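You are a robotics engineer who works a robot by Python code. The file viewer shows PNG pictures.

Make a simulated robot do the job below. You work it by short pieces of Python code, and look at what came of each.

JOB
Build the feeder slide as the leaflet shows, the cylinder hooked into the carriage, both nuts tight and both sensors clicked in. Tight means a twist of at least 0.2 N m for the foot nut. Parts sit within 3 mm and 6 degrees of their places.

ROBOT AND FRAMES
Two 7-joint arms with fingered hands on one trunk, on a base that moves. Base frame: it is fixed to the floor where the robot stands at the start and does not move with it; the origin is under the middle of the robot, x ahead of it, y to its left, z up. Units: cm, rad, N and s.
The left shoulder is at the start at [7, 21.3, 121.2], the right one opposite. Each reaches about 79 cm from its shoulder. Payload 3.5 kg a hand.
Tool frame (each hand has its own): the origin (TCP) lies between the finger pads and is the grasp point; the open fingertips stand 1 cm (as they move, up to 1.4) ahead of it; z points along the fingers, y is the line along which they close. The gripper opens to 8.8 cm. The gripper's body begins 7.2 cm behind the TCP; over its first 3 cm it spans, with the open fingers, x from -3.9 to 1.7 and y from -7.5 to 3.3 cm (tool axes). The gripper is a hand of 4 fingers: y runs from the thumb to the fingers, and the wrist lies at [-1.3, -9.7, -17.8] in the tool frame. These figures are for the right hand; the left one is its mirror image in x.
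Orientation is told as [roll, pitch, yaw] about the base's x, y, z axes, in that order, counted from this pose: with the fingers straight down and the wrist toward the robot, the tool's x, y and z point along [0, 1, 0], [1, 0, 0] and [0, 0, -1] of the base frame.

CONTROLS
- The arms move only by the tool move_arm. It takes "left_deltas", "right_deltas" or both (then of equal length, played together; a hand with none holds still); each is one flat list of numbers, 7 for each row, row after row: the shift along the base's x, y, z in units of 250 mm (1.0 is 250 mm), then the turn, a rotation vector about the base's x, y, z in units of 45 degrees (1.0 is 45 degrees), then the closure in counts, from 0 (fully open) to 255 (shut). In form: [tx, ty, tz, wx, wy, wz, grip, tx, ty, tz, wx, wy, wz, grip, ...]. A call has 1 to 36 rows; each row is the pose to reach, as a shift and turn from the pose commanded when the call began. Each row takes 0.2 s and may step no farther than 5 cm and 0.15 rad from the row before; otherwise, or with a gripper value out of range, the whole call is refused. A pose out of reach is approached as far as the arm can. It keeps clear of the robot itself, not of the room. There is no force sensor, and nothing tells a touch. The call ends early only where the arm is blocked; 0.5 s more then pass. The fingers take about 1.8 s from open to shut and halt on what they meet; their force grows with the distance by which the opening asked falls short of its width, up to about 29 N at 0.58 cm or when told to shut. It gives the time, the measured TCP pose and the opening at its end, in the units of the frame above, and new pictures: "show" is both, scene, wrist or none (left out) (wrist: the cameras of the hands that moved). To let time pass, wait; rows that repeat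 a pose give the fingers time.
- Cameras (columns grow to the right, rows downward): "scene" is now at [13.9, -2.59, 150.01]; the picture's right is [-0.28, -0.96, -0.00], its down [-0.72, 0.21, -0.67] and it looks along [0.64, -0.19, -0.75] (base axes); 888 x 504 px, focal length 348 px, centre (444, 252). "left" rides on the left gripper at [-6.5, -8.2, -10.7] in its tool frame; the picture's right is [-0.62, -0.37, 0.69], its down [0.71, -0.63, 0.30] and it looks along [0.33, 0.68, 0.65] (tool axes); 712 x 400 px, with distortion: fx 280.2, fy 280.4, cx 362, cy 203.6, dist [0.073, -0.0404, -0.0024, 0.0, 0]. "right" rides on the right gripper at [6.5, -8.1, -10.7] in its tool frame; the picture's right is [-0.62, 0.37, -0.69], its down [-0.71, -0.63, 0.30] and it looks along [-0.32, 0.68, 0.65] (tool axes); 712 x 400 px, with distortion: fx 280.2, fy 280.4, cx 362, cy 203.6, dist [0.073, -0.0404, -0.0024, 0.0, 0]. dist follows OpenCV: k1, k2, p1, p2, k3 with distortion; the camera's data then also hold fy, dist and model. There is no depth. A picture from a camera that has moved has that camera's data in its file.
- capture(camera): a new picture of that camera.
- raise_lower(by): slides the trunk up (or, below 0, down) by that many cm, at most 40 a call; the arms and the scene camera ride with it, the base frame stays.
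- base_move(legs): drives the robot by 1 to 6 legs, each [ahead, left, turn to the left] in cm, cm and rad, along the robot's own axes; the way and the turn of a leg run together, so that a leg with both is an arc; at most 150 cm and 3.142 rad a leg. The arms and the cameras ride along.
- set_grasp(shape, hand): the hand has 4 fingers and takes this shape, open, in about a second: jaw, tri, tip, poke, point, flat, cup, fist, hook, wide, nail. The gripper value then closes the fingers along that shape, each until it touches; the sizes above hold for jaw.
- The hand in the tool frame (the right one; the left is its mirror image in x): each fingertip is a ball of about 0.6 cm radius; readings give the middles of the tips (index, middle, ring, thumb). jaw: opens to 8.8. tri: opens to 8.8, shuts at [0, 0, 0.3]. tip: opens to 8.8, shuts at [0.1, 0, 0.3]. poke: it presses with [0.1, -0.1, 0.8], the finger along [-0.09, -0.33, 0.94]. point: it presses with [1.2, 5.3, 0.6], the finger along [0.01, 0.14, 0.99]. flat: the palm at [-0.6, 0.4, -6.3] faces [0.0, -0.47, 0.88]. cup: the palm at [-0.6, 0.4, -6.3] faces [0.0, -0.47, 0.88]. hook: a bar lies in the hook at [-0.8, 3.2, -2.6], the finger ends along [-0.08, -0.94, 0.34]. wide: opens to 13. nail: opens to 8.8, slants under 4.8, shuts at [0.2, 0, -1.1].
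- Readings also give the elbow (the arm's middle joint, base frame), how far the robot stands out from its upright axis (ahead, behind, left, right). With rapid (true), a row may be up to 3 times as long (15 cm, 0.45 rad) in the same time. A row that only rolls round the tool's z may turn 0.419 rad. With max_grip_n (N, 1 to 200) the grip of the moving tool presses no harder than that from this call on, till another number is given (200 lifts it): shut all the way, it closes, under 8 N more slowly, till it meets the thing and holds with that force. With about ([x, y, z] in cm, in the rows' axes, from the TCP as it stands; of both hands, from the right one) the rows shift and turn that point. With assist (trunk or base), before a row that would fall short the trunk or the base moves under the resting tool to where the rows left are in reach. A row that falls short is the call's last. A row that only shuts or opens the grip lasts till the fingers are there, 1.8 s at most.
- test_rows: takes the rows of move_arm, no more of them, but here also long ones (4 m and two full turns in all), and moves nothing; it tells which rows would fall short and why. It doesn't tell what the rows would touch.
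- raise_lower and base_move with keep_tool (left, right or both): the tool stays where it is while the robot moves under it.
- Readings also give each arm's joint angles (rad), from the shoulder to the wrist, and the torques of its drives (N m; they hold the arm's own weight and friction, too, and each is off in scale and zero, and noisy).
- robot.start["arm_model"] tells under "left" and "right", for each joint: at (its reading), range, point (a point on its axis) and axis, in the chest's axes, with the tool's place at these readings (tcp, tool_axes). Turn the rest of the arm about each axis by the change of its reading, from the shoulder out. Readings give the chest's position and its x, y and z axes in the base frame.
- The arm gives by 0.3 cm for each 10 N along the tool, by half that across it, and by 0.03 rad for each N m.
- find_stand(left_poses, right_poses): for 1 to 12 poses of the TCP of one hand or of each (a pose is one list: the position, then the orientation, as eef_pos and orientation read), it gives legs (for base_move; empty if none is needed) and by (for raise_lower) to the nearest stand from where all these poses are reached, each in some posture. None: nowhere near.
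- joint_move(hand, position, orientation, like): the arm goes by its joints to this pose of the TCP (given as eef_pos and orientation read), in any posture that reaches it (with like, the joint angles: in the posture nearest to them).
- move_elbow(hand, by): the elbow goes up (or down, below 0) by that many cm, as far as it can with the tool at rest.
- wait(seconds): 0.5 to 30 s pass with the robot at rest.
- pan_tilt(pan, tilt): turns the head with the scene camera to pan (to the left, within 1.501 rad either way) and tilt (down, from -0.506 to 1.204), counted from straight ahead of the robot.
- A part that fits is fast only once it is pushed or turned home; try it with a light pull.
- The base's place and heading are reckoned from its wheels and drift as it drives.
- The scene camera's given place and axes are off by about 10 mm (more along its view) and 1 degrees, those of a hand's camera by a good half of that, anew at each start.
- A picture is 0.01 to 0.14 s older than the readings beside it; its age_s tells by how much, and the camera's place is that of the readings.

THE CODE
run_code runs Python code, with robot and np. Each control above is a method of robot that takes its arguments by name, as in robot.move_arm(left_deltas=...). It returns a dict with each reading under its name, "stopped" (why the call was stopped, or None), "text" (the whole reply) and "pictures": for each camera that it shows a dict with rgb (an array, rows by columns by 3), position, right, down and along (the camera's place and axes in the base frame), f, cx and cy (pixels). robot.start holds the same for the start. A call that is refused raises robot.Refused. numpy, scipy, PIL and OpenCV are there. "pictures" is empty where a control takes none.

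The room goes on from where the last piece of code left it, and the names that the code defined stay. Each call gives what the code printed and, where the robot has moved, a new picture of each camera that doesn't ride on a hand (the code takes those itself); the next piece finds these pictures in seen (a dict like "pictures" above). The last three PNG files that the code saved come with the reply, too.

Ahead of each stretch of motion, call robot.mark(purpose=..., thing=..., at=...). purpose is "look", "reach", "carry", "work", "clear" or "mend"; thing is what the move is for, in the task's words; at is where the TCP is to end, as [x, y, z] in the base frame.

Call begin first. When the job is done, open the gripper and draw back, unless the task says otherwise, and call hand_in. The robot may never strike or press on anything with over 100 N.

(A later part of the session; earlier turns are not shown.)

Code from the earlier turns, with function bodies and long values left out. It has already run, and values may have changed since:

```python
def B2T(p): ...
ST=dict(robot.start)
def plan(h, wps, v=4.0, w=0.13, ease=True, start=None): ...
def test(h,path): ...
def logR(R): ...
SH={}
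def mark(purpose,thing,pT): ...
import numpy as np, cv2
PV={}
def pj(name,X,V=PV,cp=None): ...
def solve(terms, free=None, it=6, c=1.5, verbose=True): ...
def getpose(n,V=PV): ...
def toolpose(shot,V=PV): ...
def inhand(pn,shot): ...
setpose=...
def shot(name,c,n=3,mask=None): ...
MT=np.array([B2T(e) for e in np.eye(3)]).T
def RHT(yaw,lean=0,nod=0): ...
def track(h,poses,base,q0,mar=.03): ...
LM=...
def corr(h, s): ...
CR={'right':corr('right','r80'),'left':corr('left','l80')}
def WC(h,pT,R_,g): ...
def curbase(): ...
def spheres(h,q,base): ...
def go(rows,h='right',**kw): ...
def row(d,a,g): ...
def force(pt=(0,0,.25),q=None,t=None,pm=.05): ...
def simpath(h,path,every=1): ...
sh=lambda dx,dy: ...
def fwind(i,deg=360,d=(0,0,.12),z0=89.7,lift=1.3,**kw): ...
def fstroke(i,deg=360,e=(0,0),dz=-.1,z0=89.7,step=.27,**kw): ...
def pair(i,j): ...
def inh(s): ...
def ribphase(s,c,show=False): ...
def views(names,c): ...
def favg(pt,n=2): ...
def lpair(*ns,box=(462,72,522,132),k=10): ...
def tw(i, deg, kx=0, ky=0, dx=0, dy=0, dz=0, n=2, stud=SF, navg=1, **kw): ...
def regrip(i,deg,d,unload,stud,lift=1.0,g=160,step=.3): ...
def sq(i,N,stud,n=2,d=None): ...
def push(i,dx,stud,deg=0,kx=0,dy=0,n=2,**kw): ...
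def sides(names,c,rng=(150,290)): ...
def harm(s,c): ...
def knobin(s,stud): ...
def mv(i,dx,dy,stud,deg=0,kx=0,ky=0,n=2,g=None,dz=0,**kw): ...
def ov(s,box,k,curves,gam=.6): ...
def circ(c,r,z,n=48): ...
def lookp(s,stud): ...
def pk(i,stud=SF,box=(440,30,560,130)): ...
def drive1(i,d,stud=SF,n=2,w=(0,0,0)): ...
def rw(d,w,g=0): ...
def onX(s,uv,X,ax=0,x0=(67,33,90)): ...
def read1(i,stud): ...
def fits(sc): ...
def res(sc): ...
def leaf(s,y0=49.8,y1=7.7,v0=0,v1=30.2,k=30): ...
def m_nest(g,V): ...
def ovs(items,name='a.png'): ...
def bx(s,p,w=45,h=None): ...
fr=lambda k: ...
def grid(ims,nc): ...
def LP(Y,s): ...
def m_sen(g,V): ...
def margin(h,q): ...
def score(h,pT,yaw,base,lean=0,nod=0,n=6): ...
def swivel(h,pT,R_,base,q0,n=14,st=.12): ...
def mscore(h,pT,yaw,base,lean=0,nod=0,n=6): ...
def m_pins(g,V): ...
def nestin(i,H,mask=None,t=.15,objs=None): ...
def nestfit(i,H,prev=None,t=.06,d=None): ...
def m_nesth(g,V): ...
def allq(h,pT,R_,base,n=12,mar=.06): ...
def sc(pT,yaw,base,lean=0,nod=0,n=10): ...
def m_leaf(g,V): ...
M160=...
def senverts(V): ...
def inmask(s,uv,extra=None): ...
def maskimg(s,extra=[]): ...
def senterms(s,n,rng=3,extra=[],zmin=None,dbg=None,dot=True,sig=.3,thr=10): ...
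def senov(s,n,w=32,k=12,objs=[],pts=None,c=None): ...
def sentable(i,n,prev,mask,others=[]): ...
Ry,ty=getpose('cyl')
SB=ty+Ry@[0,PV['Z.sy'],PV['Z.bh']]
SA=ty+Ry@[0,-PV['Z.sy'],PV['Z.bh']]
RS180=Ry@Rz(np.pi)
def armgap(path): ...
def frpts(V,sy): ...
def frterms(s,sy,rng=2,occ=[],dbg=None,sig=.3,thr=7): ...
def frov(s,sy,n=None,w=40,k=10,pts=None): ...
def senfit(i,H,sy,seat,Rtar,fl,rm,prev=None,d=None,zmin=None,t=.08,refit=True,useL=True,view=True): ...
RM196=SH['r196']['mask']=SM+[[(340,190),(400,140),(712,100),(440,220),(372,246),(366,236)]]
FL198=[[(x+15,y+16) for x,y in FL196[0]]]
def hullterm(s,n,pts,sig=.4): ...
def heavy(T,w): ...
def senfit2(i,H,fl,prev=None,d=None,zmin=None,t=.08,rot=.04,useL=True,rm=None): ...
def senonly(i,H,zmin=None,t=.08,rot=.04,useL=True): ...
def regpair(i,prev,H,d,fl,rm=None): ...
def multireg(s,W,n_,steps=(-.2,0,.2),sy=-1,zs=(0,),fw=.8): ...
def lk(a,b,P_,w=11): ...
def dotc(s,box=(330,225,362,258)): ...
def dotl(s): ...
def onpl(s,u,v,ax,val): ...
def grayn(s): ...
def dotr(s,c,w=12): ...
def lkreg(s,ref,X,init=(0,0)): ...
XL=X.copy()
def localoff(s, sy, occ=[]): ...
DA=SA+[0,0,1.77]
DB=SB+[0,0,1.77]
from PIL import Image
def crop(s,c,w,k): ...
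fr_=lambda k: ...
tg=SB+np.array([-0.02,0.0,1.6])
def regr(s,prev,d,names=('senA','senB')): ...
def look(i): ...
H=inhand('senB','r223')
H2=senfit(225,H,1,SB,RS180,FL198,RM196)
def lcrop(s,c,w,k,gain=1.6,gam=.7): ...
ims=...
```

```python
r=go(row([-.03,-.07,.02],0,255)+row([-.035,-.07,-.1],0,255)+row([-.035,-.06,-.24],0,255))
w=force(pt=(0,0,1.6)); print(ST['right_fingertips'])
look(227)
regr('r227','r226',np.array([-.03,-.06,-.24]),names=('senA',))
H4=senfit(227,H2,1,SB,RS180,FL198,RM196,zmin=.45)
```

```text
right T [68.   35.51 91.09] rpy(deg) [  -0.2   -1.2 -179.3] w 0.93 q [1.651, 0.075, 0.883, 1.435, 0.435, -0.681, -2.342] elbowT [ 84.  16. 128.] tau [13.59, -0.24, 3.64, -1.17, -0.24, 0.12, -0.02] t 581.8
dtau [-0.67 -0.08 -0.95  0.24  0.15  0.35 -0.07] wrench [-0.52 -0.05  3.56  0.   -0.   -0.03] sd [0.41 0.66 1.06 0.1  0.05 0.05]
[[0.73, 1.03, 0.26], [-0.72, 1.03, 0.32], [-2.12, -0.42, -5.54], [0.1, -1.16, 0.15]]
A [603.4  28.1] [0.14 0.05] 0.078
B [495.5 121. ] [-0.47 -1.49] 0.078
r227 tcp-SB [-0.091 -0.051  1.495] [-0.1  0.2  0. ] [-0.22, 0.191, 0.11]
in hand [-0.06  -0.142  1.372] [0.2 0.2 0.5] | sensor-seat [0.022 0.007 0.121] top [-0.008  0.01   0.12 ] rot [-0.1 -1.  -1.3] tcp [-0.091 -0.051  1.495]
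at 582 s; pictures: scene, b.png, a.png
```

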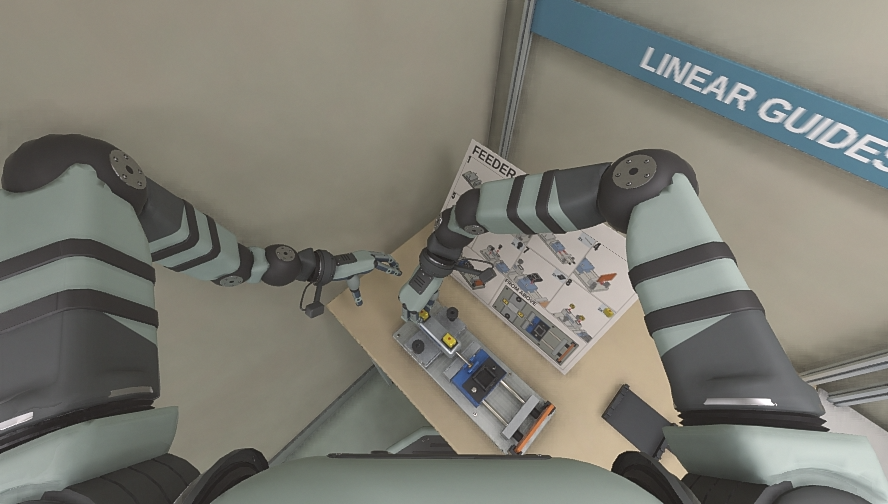

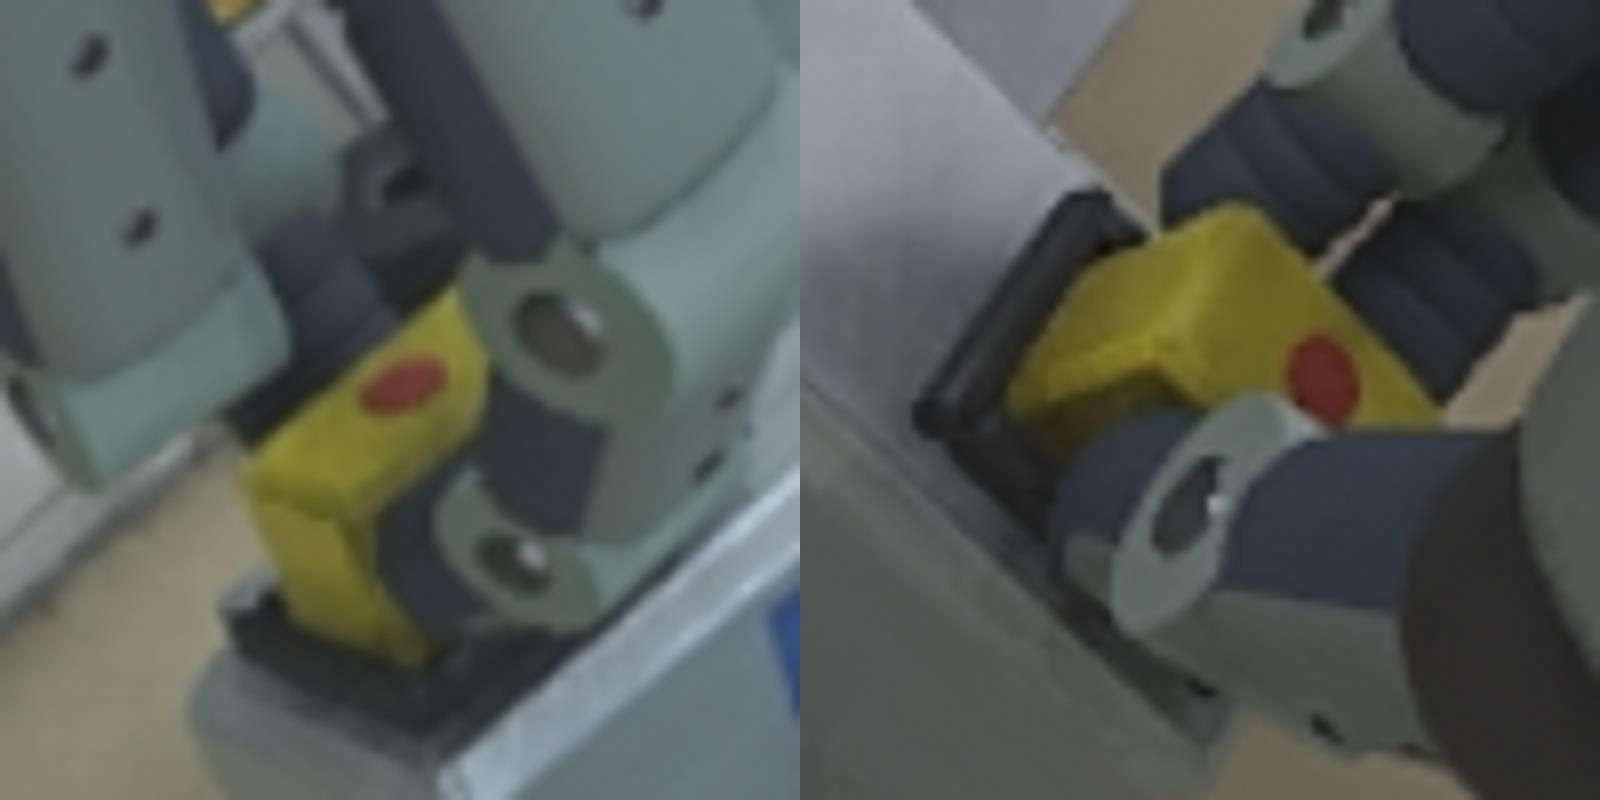

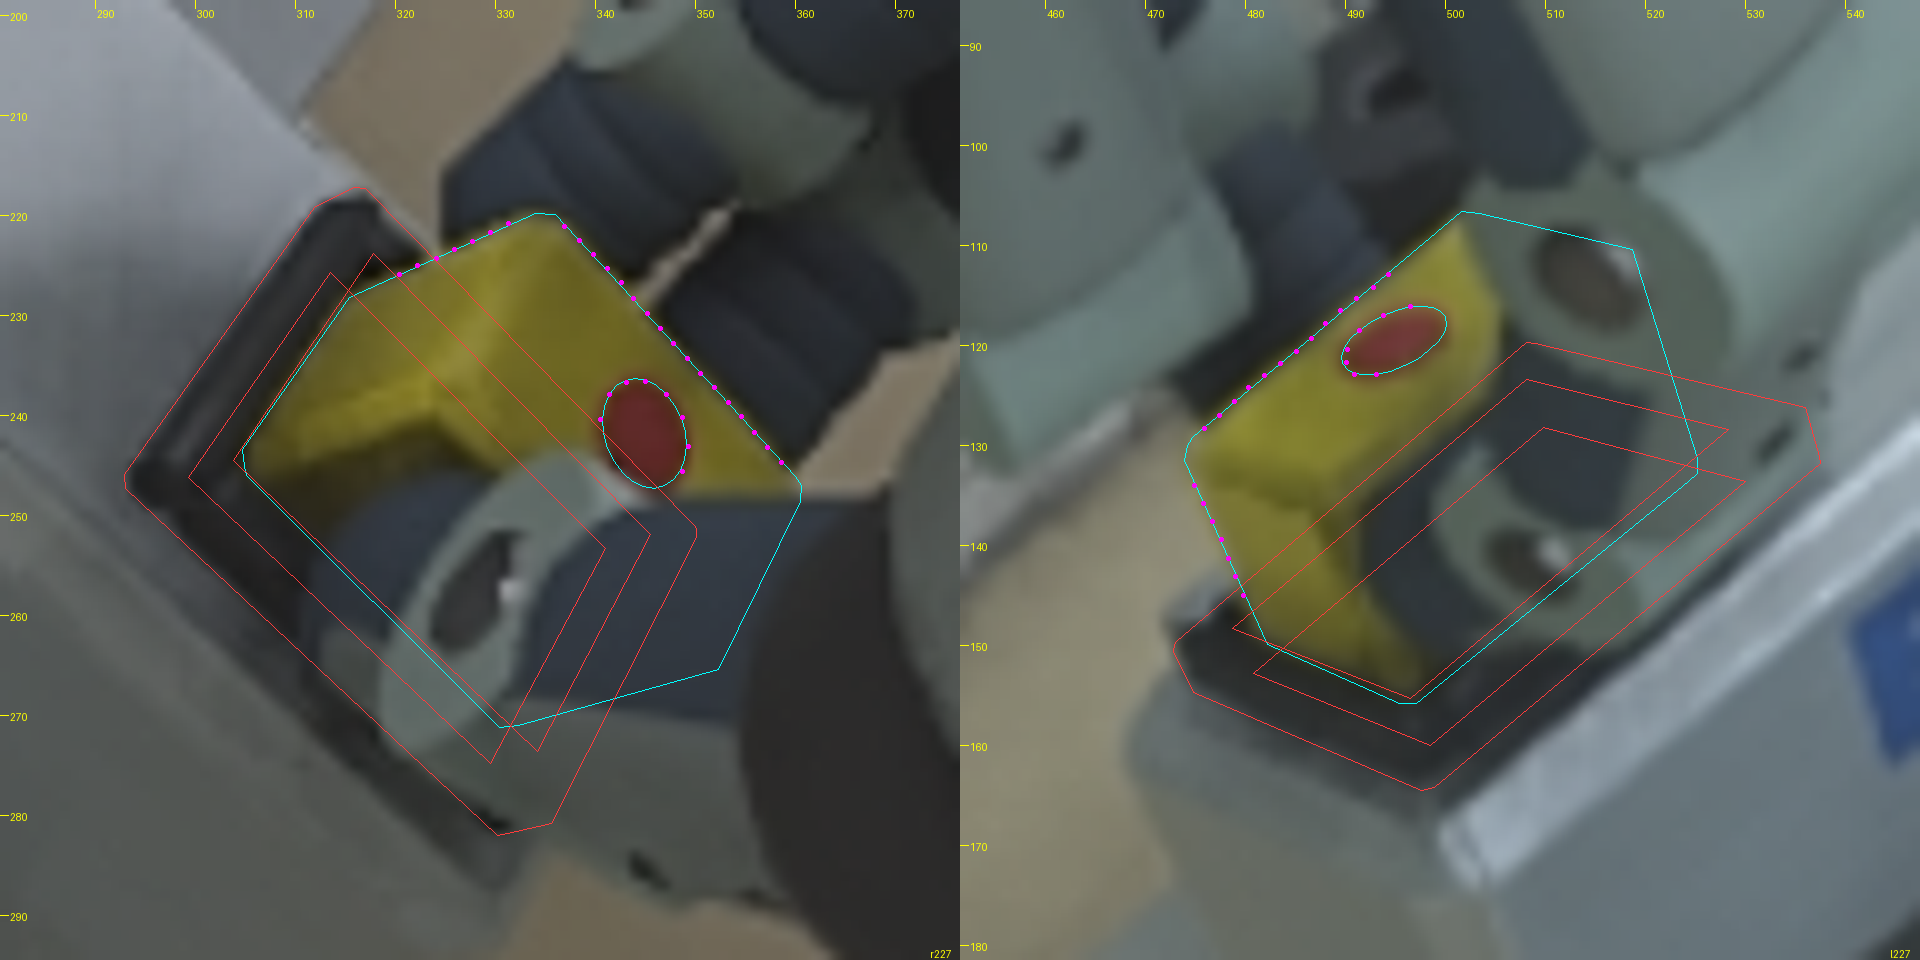

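```python
mark('work','left sensor',SB+[-.1,-.07,1.3])
r=go(row([0,0,-.3],0,255)+row([0,0,-.6],0,255)+row([0,0,-.85],0,255))
w=force(pt=(0,0,1.6)); print(ST['right_fingertips'])
look(228)
regr('r228','r227',np.array([0,0,-.3]),names=('senA',))
H5=senfit(228,H2,1,SB,RS180,FL198,RM196,zmin=.45,t=.2)
```

```text
right T [67.87 35.52 90.89] rpy(deg) [  -0.5   -1.3 -179.3] w 0.97 q [1.644, 0.072, 0.878, 1.422, 0.428, -0.684, -2.346] elbowT [ 84.  17. 128.] tau [8.97, -0.96, 0.91, -2.02, 0.16, 1.45, -0.21] t 582.5
dtau [-5.32 -0.78 -3.65 -0.6   0.55  1.68 -0.26] wrench [-3.26  0.93 17.97 -0.02  0.   -0.01] sd [0.41 0.66 1.06 0.1  0.05 0.05]
[[0.8, 0.91, 0.33], [-0.7, 0.89, 0.19], [-2.12, -0.42, -5.54], [0.1, -1.16, 0.15]]
A [601.6  29.5] [ 0.22 -0.04] 0.087
B [493.9 122.4] [ 0.14 -0.38] 0.087
r228 tcp-SB [-0.114 -0.065  1.286] [0.1 0.3 0. ] [-0.105, 0.164, 0.096]
in hand [-0.044 -0.172  1.26 ] [0.  0.4 0.3] | sensor-seat [ 0.03  -0.019  0.023] top [ 0.007 -0.018  0.023] rot [-0.  -0.8 -1. ] tcp [-0.114 -0.065  1.286]
at 583 s; pictures: scene, b.png, a.png
```

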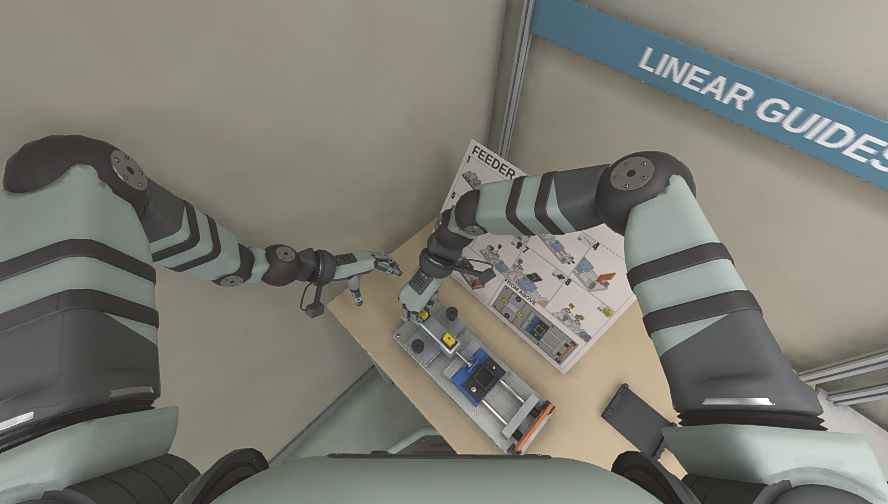

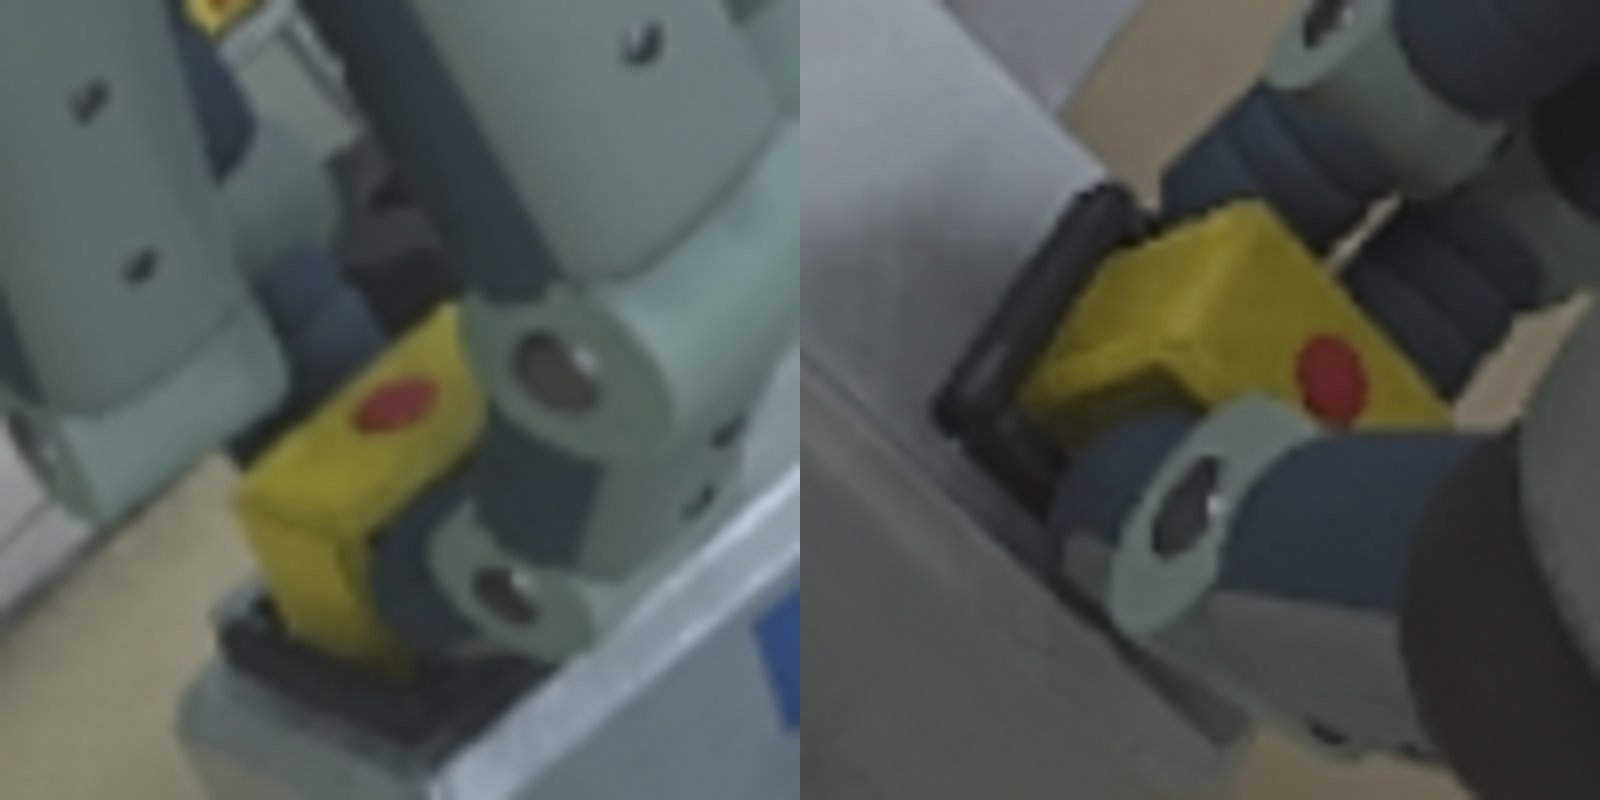

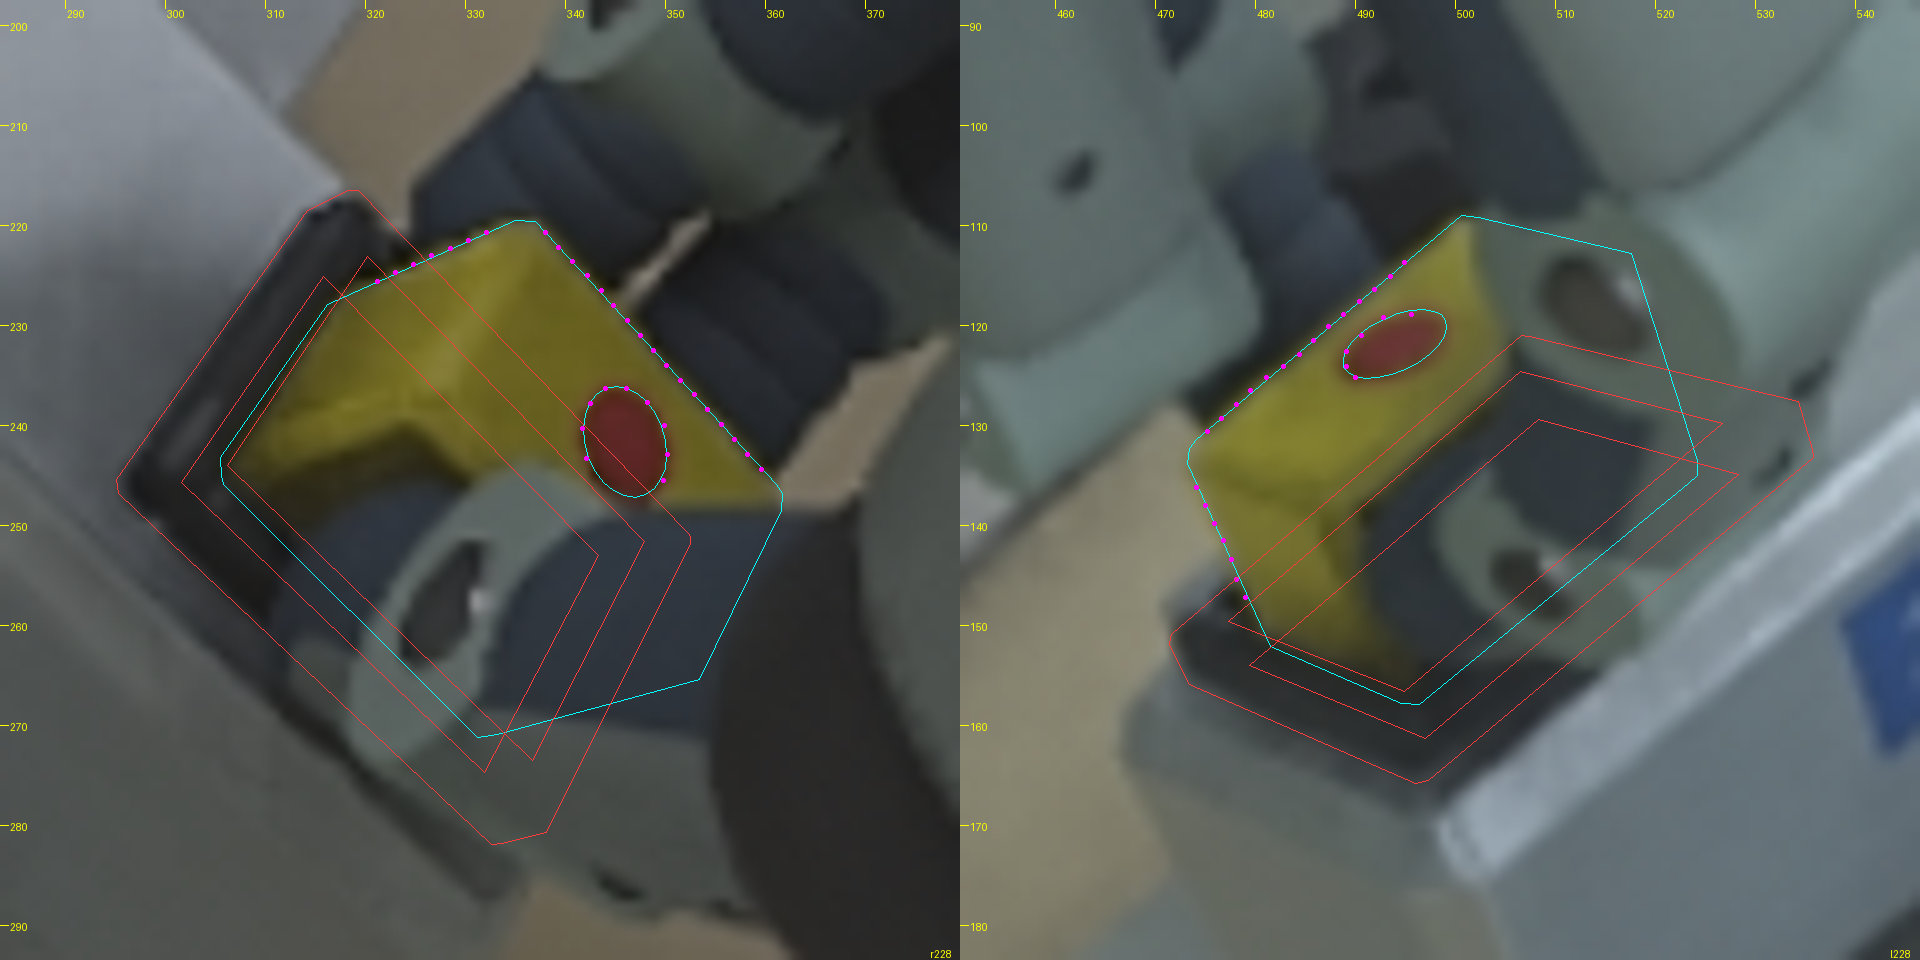

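```python
mark('work','left sensor',SB+[-.1,-.07,1.45])
r=go(row([0,0,.45],0,255)+row([0,0,.85],0,255)+row([0,0,1.03],0,255))
w=force(pt=(0,0,1.6)); print(ST['right_fingertips'])
look(229)
regr('r229','r228',np.array([0,0,.2]),names=('senA',))
H6=senfit(229,H2,1,SB,RS180,FL198,RM196,zmin=.45,t=.2,view=False)
```

```text
right T [67.95 35.49 91.02] rpy(deg) [  -0.1   -1.2 -179.4] w 0.89 q [1.655, 0.075, 0.88, 1.438, 0.429, -0.681, -2.337] elbowT [ 85.  16. 128.] tau [15.19, 0.55, 4.1, -1.44, -0.53, -0.08, 0.04] t 583.3
dtau [ 0.93  0.69 -0.48 -0.02 -0.13  0.15 -0.01] wrench [-0.67 -0.64 -0.05 -0.04 -0.01  0.03] sd [0.41 0.66 1.06 0.1  0.05 0.05]
[[0.65, 0.97, 0.32], [-0.73, 1.04, 0.29], [-2.12, -0.42, -5.54], [-0.02, -1.2, 0.18]]
A [603.7  27.2] [0.22 0.01] 0.079
B [495.5 120.4] [ 0.14 -0.42] 0.079
r229 tcp-SB [-0.077 -0.097  1.405] [-0.1  0.2  0. ] [-0.154, 0.164, 0.087]
in hand [-0.081 -0.131  1.383] [-0.4  0.3  0.7] | sensor-seat [ 0.024 -0.02   0.019] top [ 0.012 -0.013  0.019] rot [-0.2 -0.4 -1.4] tcp [-0.077 -0.097  1.405]
at 583 s; pictures: scene, b.png
```

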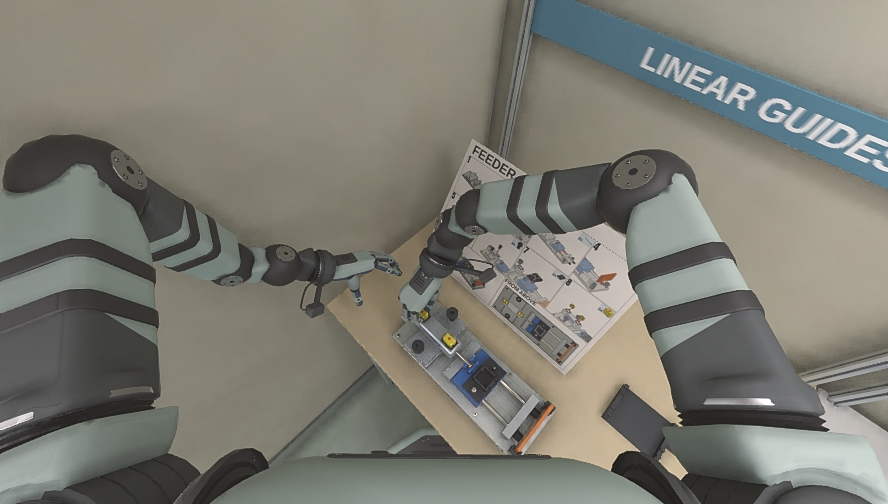

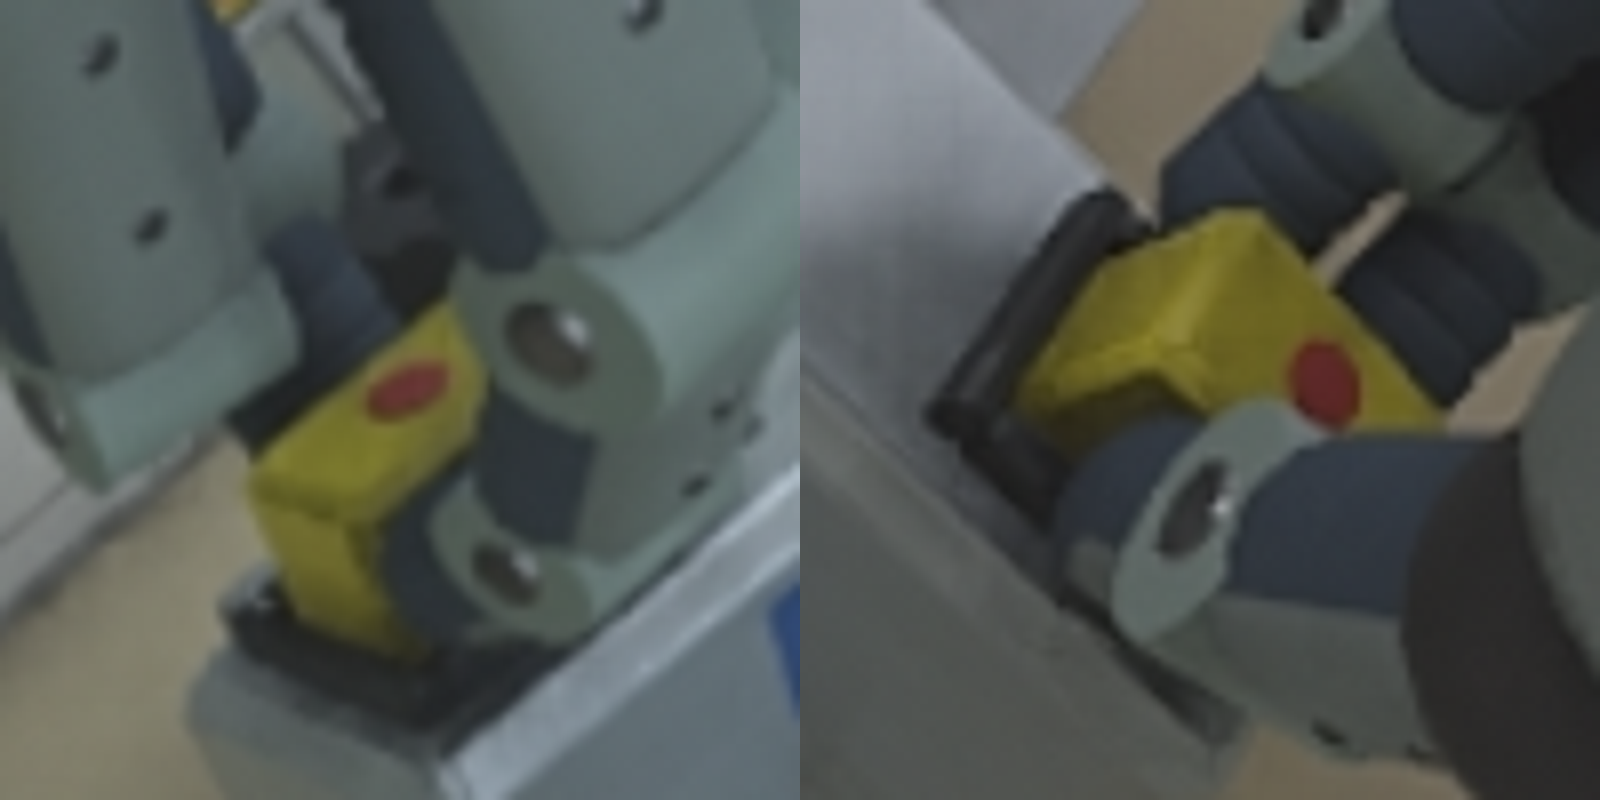

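```python
r=go(row([0,0,.15],0,255))
w=force(pt=(0,0,1.6)); print(ST['right_fingertips'])
look(230)
regr('r230','r229',np.array([0,0,.03]),names=('senA',))
H7=senfit(230,H2,1,SB,RS180,FL198,RM196,zmin=.45,t=.2,view=False)
```

```text
right T [68.   35.53 91.02] rpy(deg) [  -0.    -1.2 -179.3] w 0.87 q [1.656, 0.077, 0.88, 1.44, 0.428, -0.679, -2.337] elbowT [ 85.  16. 128.] tau [16.25, 0.54, 4.78, -1.62, -0.63, -0.52, 0.11] t 583.6
dtau [ 1.99  0.68  0.19 -0.2  -0.23 -0.29  0.06] wrench [ 0.28 -0.86 -4.05 -0.05 -0.    0.03] sd [0.41 0.66 1.06 0.1  0.05 0.05]
[[0.65, 0.97, 0.32], [-0.77, 0.95, 0.41], [-2.12, -0.42, -5.54], [-0.02, -1.2, 0.18]]
A [603.4  27.5] [ 0.19 -0.02] 0.062
B [495.3 120.6] [ 0.13 -0.41] 0.062
r230 tcp-SB [-0.086 -0.103  1.429] [-0.2  0.1 -0. ] [-0.206, 0.118, 0.108]
in hand [-0.094 -0.141  1.411] [-0.1  0.   0.5] | sensor-seat [ 0.028 -0.014  0.016] top [ 0.003 -0.015  0.016] rot [ 0.1 -0.8 -1.3] tcp [-0.086 -0.103  1.429]
at 584 s; pictures: scene, b.png
```

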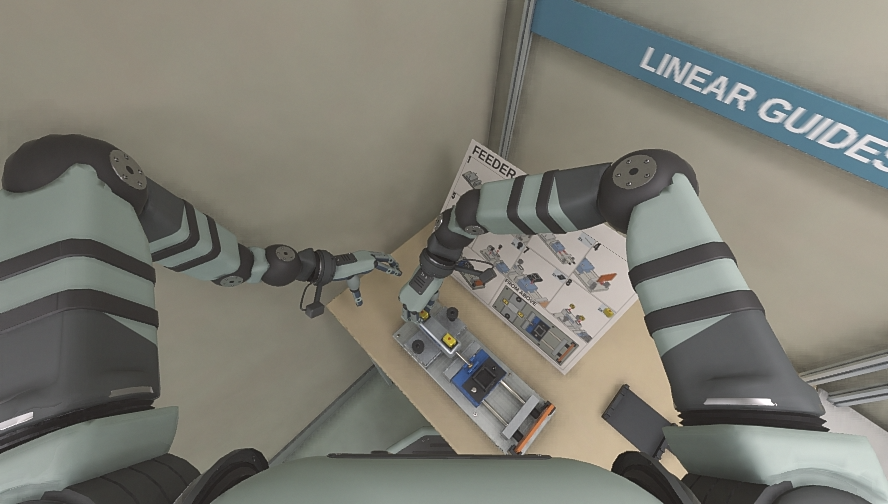

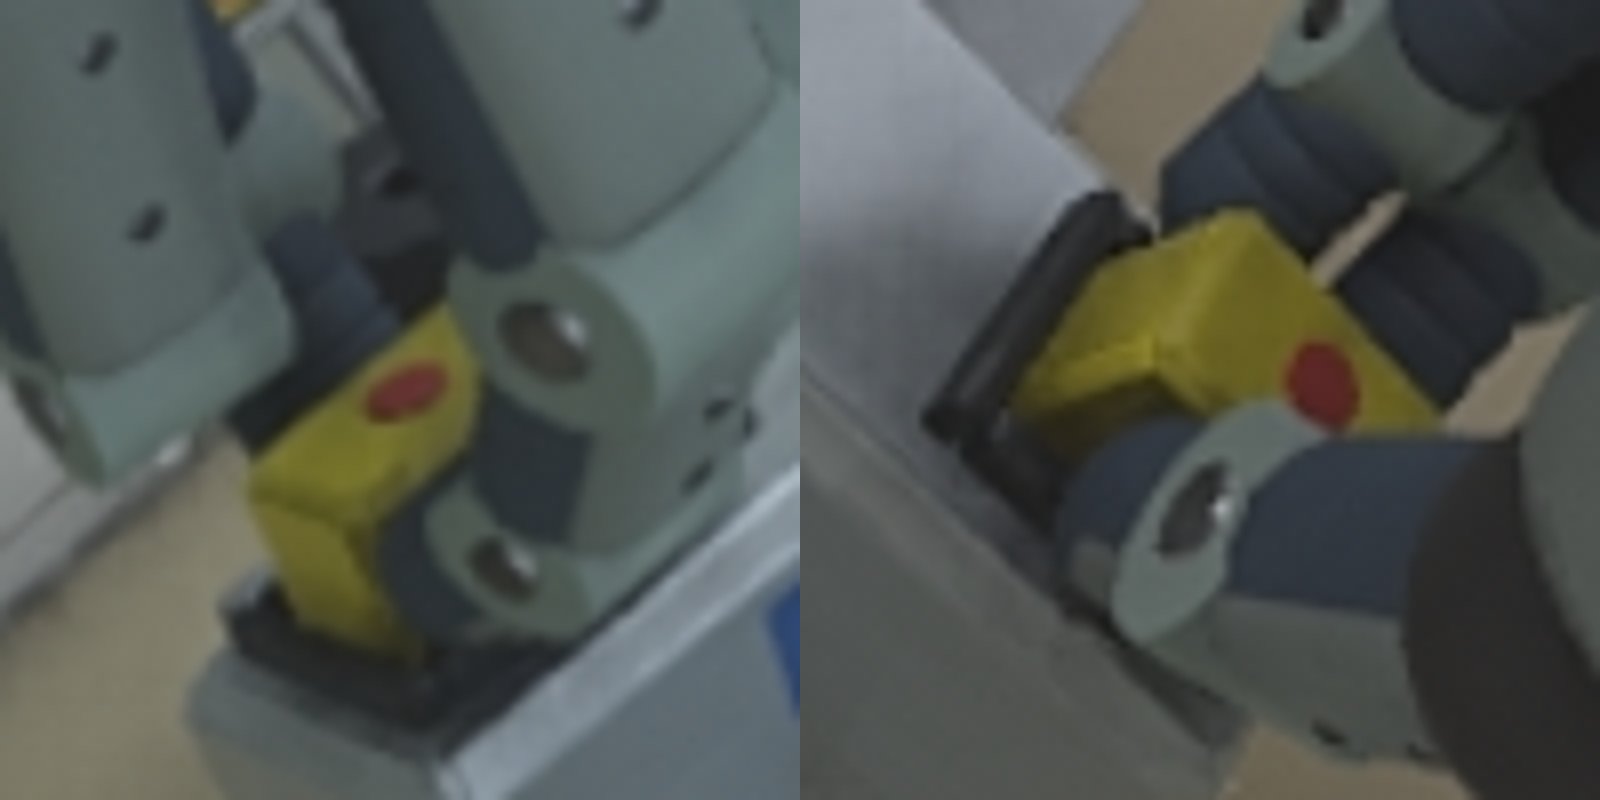

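```python
mark('clear','left sensor',SB+[-.1,-.1,1.45])
r=go(row([0,0,-.2],0,255)+row([0,0,-.2],0,205)+row([0,0,-.2],0,170)+row([0,0,-.2],0,145))
w=force(pt=(0,0,1.6)); print(ST['right_fingertips'])
look(231)
```

```text
right T [67.97 35.63 91.03] rpy(deg) [  -0.1   -1.  -179.4] w 3.74 q [1.655, 0.073, 0.88, 1.436, 0.428, -0.681, -2.335] elbowT [ 85.  16. 128.] tau [14.35, -0.03, 3.89, -1.28, -0.4, -0.28, 0.03] t 586.0
dtau [ 0.09  0.11 -0.69  0.15 -0.   -0.05 -0.02] wrench [ 0.2   0.03  0.75 -0.04 -0.   -0.03] sd [0.41 0.66 1.06 0.1  0.05 0.05]
[[0.71, 2.53, 0.41], [-0.66, 2.55, 0.35], [-2.15, -0.72, -4.73], [-0.02, -2.7, 0.14]]
A [603.4  27.6] [ 0.19 -0.02] 0.066
B [495.3 120.5] [ 0.34 -0.34] 0.066
at 586 s; pictures: scene, b.png
```

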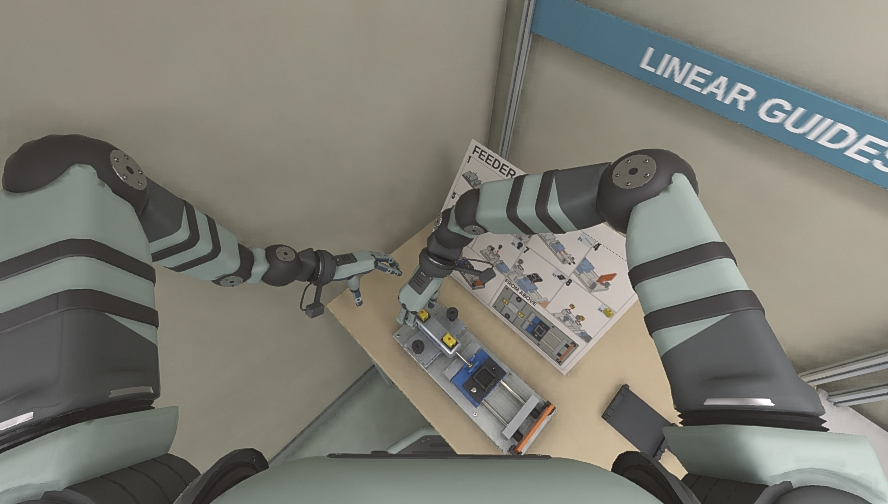

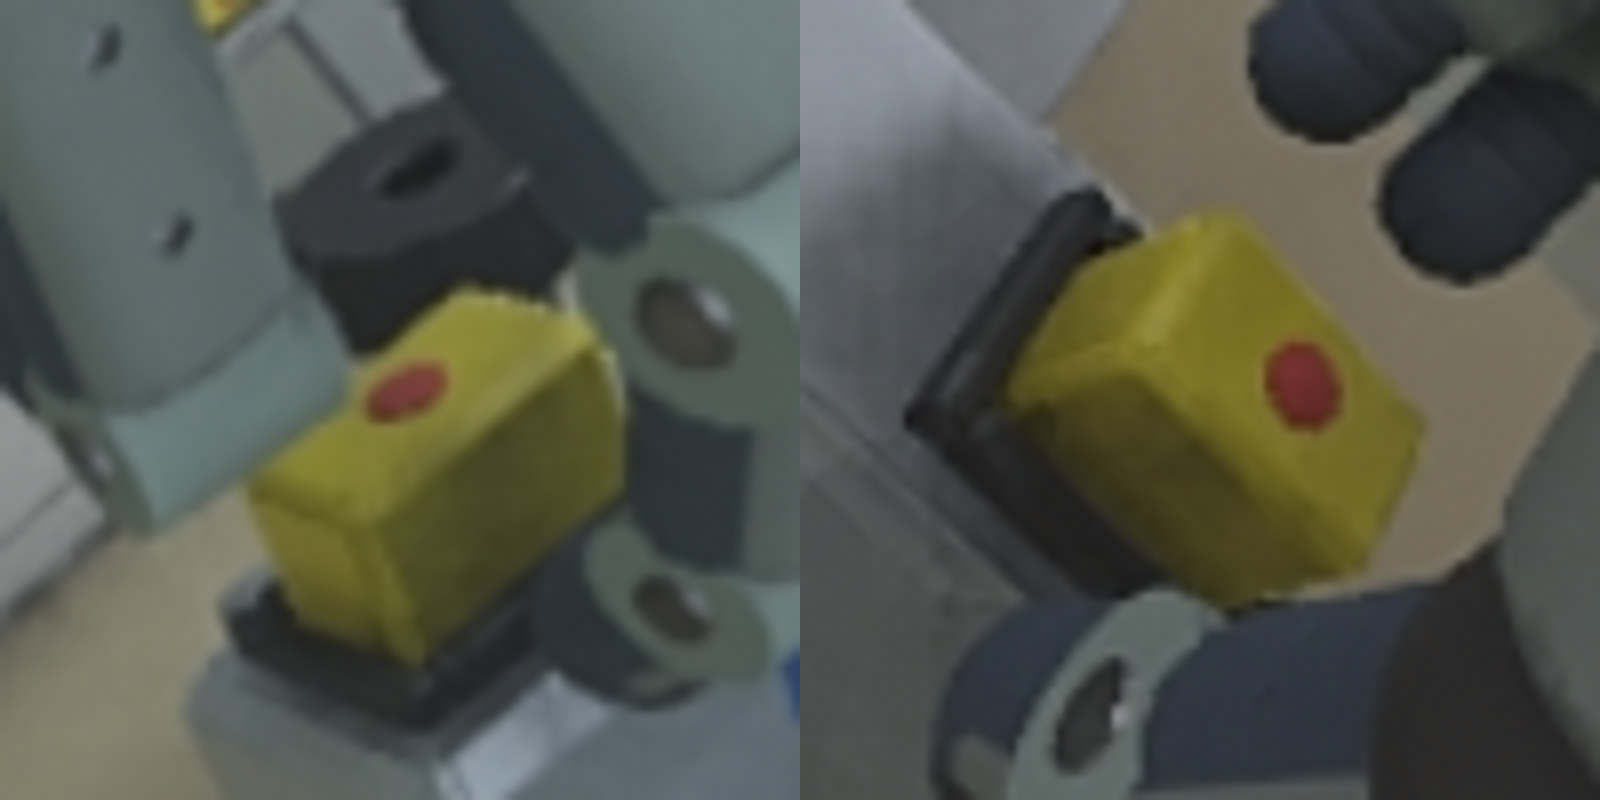

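```python
shot('r232','right',6,mask=M160); shot('l232','left',6,mask=LM+FL198)
lkreg('l232','l200',XL,(1,.5))
Rn,tn=getpose('se230'); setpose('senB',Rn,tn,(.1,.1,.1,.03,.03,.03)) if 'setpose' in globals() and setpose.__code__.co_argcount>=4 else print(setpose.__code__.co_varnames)
regr('r232','r230',np.array([0,.1,0]),names=())
for nm,seat in (('senA',SA),('senB',SB)):
    for rg in (2,1.5,1.5): solve(sum([senterms(s,nm,rg,zmin=.45) for s in ('r232','l232')],[]),free=lambda k:k.startswith(nm+'.'),it=2,verbose=False)
    Rn,tn=getpose(nm); print(nm,(Ry.T@(tn-seat)).round(3),np.degrees(logR(Rn@RS180.T)).round(1))
grid([frov('r232',1,'senB',48,10),frov('r232',-1,'senA',48,10),frov('l232',1,'senB',48,10),frov('l232',-1,'senA',48,10)],2).save('a.png')
```

```text
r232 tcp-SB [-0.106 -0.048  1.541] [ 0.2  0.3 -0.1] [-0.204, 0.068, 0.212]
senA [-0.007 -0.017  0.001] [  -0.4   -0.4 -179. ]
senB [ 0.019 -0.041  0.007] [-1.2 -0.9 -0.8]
at 586 s; pictures: a.png
```

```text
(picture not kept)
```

```python
print({k:round(float(v),3) for k,v in PV.items() if k.startswith('Q.')})
print(DA-SA,DB-SB)
# rectified top views of both sensors
def topview(s,c,z,w=1.6,k=150):
    g=np.linspace(-w,w,int(2*w*k)); Y,X=np.meshgrid(-g,-g)
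    P=np.stack([c[0]+X,c[1]+Y,np.full_like(X,z)],-1).reshape(-1,3); u=pj(s,P).astype(np.float32).reshape(X.shape+(2,))
    return Image.fromarray(np.clip(cv2.remap(SH[s]['rgb'].astype(np.float32),u[...,0],u[...,1],cv2.INTER_CUBIC)*1.5,0,255).astype(np.uint8))
grid([topview(s,c,c[2]+1.73) for s in ('r232','l232') for c in (SB,SA)],4).save('a.png')
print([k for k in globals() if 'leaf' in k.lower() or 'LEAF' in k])
import glob; print(sorted(glob.glob('*.png')))
```

```text
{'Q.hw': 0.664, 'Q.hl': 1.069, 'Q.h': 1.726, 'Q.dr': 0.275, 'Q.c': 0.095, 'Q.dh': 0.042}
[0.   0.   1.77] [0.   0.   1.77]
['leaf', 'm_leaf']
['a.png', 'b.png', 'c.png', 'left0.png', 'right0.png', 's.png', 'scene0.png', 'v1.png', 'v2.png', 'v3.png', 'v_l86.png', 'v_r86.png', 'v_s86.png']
at 586 s; pictures: a.png
```

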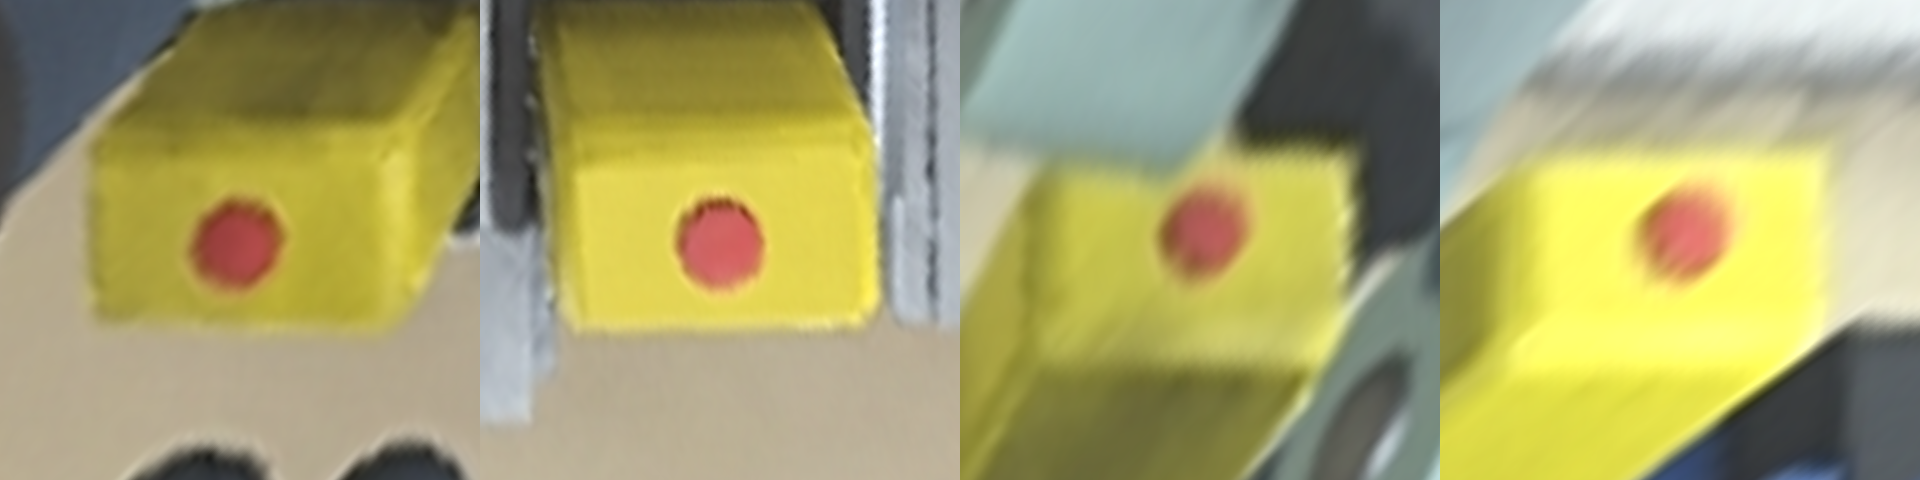

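```python
CR['right']=corr('right','r232'); CR['left']=corr('left','l232')
Rl,ol=toolpose('l232'); Rr_,or_=toolpose('r232'); print(ol,or_)
wr=[WC('right',or_+[0,0,3.5],Rr_,125),WC('right',[68.5,31.5,99.5],RHT(170,3,-1),50),WC('right',[69,26,104],RHT(150,5,0),0)]
pr=plan('right',wr,v=3.5,w=.14)
wl=[WC('left',ol+[-.5,.5,5],Rl,0),WC('left',ol+[-4,1,12],Rl,0)]
pl=plan('left',wl,v=2.0,w=.14)
print(len(pr),len(pl))
for p,R_,g in pr: print(B2T(p).round(1),g,end='; ')
print(); print(test('right',pr)['text']); print(test('left',pl)['text'])
```

```text
[65.51382712 45.58396887 91.05171046] [67.8045205  35.16657121 91.06025598]
7 8
[68.  35.6 92.9] 135; [68.1 35.2 95.9] 106; [68.5 32.9 98.5] 67; [ 68.9  30.8 100.6] 39; [ 69.1  28.8 102.4] 21; [ 69.2  27.2 103.5] 7; [ 69.3  26.5 104. ] 0; 
every row is in reach
right fingertips at the last pose, as now bent (base frame): [[71.9, 3.0, 103.7], [72.9, 3.9, 103.7], [76.3, 2.8, 108.5], [75.7, -0.4, 103.8]]
every row is in reach
right fingertips at the last pose, as now bent (base frame): [[71.9, 3.0, 103.7], [72.9, 3.9, 103.7], [76.3, 2.8, 108.5], [75.7, -0.4, 103.8]]
every row is in reach
left fingertips at the last pose, as now bent (base frame): [[77.6, 21.1, 104.1], [78.4, 22.2, 103.7], [79.0, 23.5, 103.6], [69.1, 25.7, 102.0]]
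every row is in reach
left fingertips at the last pose, as now bent (base frame): [[77.6, 21.1, 104.1], [78.4, 22.2, 103.7], [79.0, 23.5, 103.6], [69.1, 25.7, 102.0]]
at 586 s; pictures: scene
```

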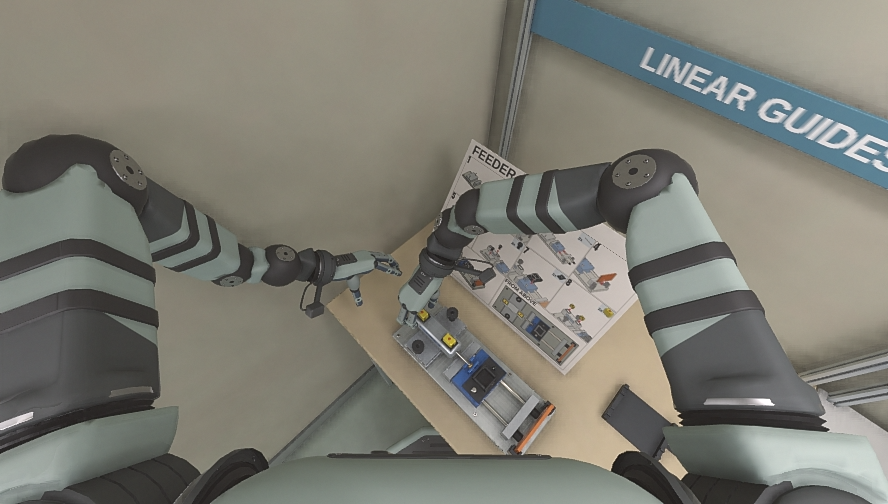

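```python
simpath('right',pr); print(); simpath('left',pl,2)
ql=np.array(ST['left_joint angles']); q=np.array(ST['right_joint angles']); n=max(len(pl),len(pr))
for i in range(n):
    a=pl[min(i,len(pl)-1)]; b=pr[min(i,len(pr)-1)]
    ql,_=track('left',[(B2T(a[0]),MT@a[1])],curbase(),ql)[0]; q,_=track('right',[(B2T(b[0]),MT@b[1])],curbase(),q)[0]
    SL=spheres('left',ql,curbase()); S_=spheres('right',q,curbase())
    print(i,round(float((np.linalg.norm(S_[:,None,:3]-SL[None,:,:3],axis=2)-S_[:,None,3]-SL[None,:,3]).min()),1),'left maxY',round(float((SL[:,1]+SL[:,3]).max()),1))
SL=spheres('left',np.array(ST['left_joint angles']),curbase()); print('now',(SL[:,1]+SL[:,3]).max())
```

```text
0 [68.  35.6 92.9] [ 1.69  0.08  0.89  1.44  0.44 -0.71 -2.32] 0.0 [ 85.  16. 129.] {'panel': (12.7, 6), 'wedge': (13.8, 2), 'wall': (27.1, 0)} 21.8
1 [68.1 35.2 95.9] [ 1.75  0.13  0.94  1.52  0.47 -0.71 -2.25] 0.0 [ 85.  15. 131.] {'panel': (14.2, 7), 'wedge': (14.9, 2), 'wall': (26.2, 0)} 21.1
2 [68.5 32.9 98.5] [ 1.81  0.25  0.98  1.68  0.5  -0.65 -2.15] 0.0 [ 87.  12. 133.] {'panel': (15.1, 7), 'wedge': (15.8, 2), 'wall': (24.3, 0)} 19.8
3 [ 68.9  30.8 100.6] [ 1.85  0.36  1.02  1.82  0.52 -0.57 -2.03] 0.0 [ 89.   9. 134.] {'panel': (16.0, 7), 'wedge': (16.9, 2), 'wall': (22.7, 0)} 18.9
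4 [ 69.1  28.8 102.4] [ 1.89  0.48  1.05  1.96  0.54 -0.48 -1.9 ] 0.0 [ 90.   6. 135.] {'panel': (16.9, 7), 'wedge': (17.9, 3), 'wall': (21.4, 0)} 17.5
5 [ 69.2  27.2 103.5] [ 1.92  0.56  1.07  2.06  0.55 -0.41 -1.8 ] 0.0 [ 91.   4. 135.] {'panel': (17.5, 7), 'wedge': (18.7, 3), 'wall': (20.7, 0)} 15.7
6 [ 69.3  26.5 104. ] [ 1.93  0.6   1.07  2.11  0.56 -0.38 -1.76] 0.0 [ 91.   3. 136.] {'panel': (17.8, 7), 'wedge': (19.0, 3), 'wall': (20.5, 0)} 14.9

0 [65.1 46.2 92.1] [ 1.86  0.42 -0.    1.75 -0.79 -0.07 -1.16] 0.01 [ 43.  52. 133.] {'panel': (14.5, 7), 'wedge': (26.3, 7), 'wall': (45.5, 7)} 21.8
2 [64.7 46.6 95.9] [ 1.99  0.43 -0.05  1.84 -0.78 -0.11 -1.14] 0.0 [ 42.  52. 136.] {'panel': (16.8, 7), 'wedge': (25.9, 7), 'wall': (45.9, 7)} 22.0
4 [63.5 46.9 99.5] [ 2.13  0.45 -0.11  1.93 -0.77 -0.15 -1.14] 0.0 [ 41.  51. 139.] {'panel': (19.7, 7), 'wedge': (26.5, 7), 'wall': (47.1, 7)} 21.9
6 [ 61.6  47.  102.4] [ 2.26  0.47 -0.18  2.01 -0.77 -0.21 -1.15] 0.0 [ 39.  50. 142.] {'panel': (22.8, 7), 'wedge': (28.3, 7), 'wall': (49.0, 7)} 21.5
7 [ 61.1  47.1 103. ] [ 2.29  0.47 -0.2   2.02 -0.77 -0.22 -1.15] 0.01 [ 38.  50. 143.] {'panel': (23.5, 7), 'wedge': (28.7, 7), 'wall': (49.4, 7)} 21.4
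0 6.6 left maxY 59.5
1 7.1 left maxY 59.6
2 9.2 left maxY 59.7
3 10.7 left maxY 59.8
4 12.1 left maxY 59.7
5 13.3 left maxY 59.6
6 14.0 left maxY 59.5
7 14.0 left maxY 59.4
now 58.992830121266024
at 586 s; pictures: none, as the robot has not moved
```

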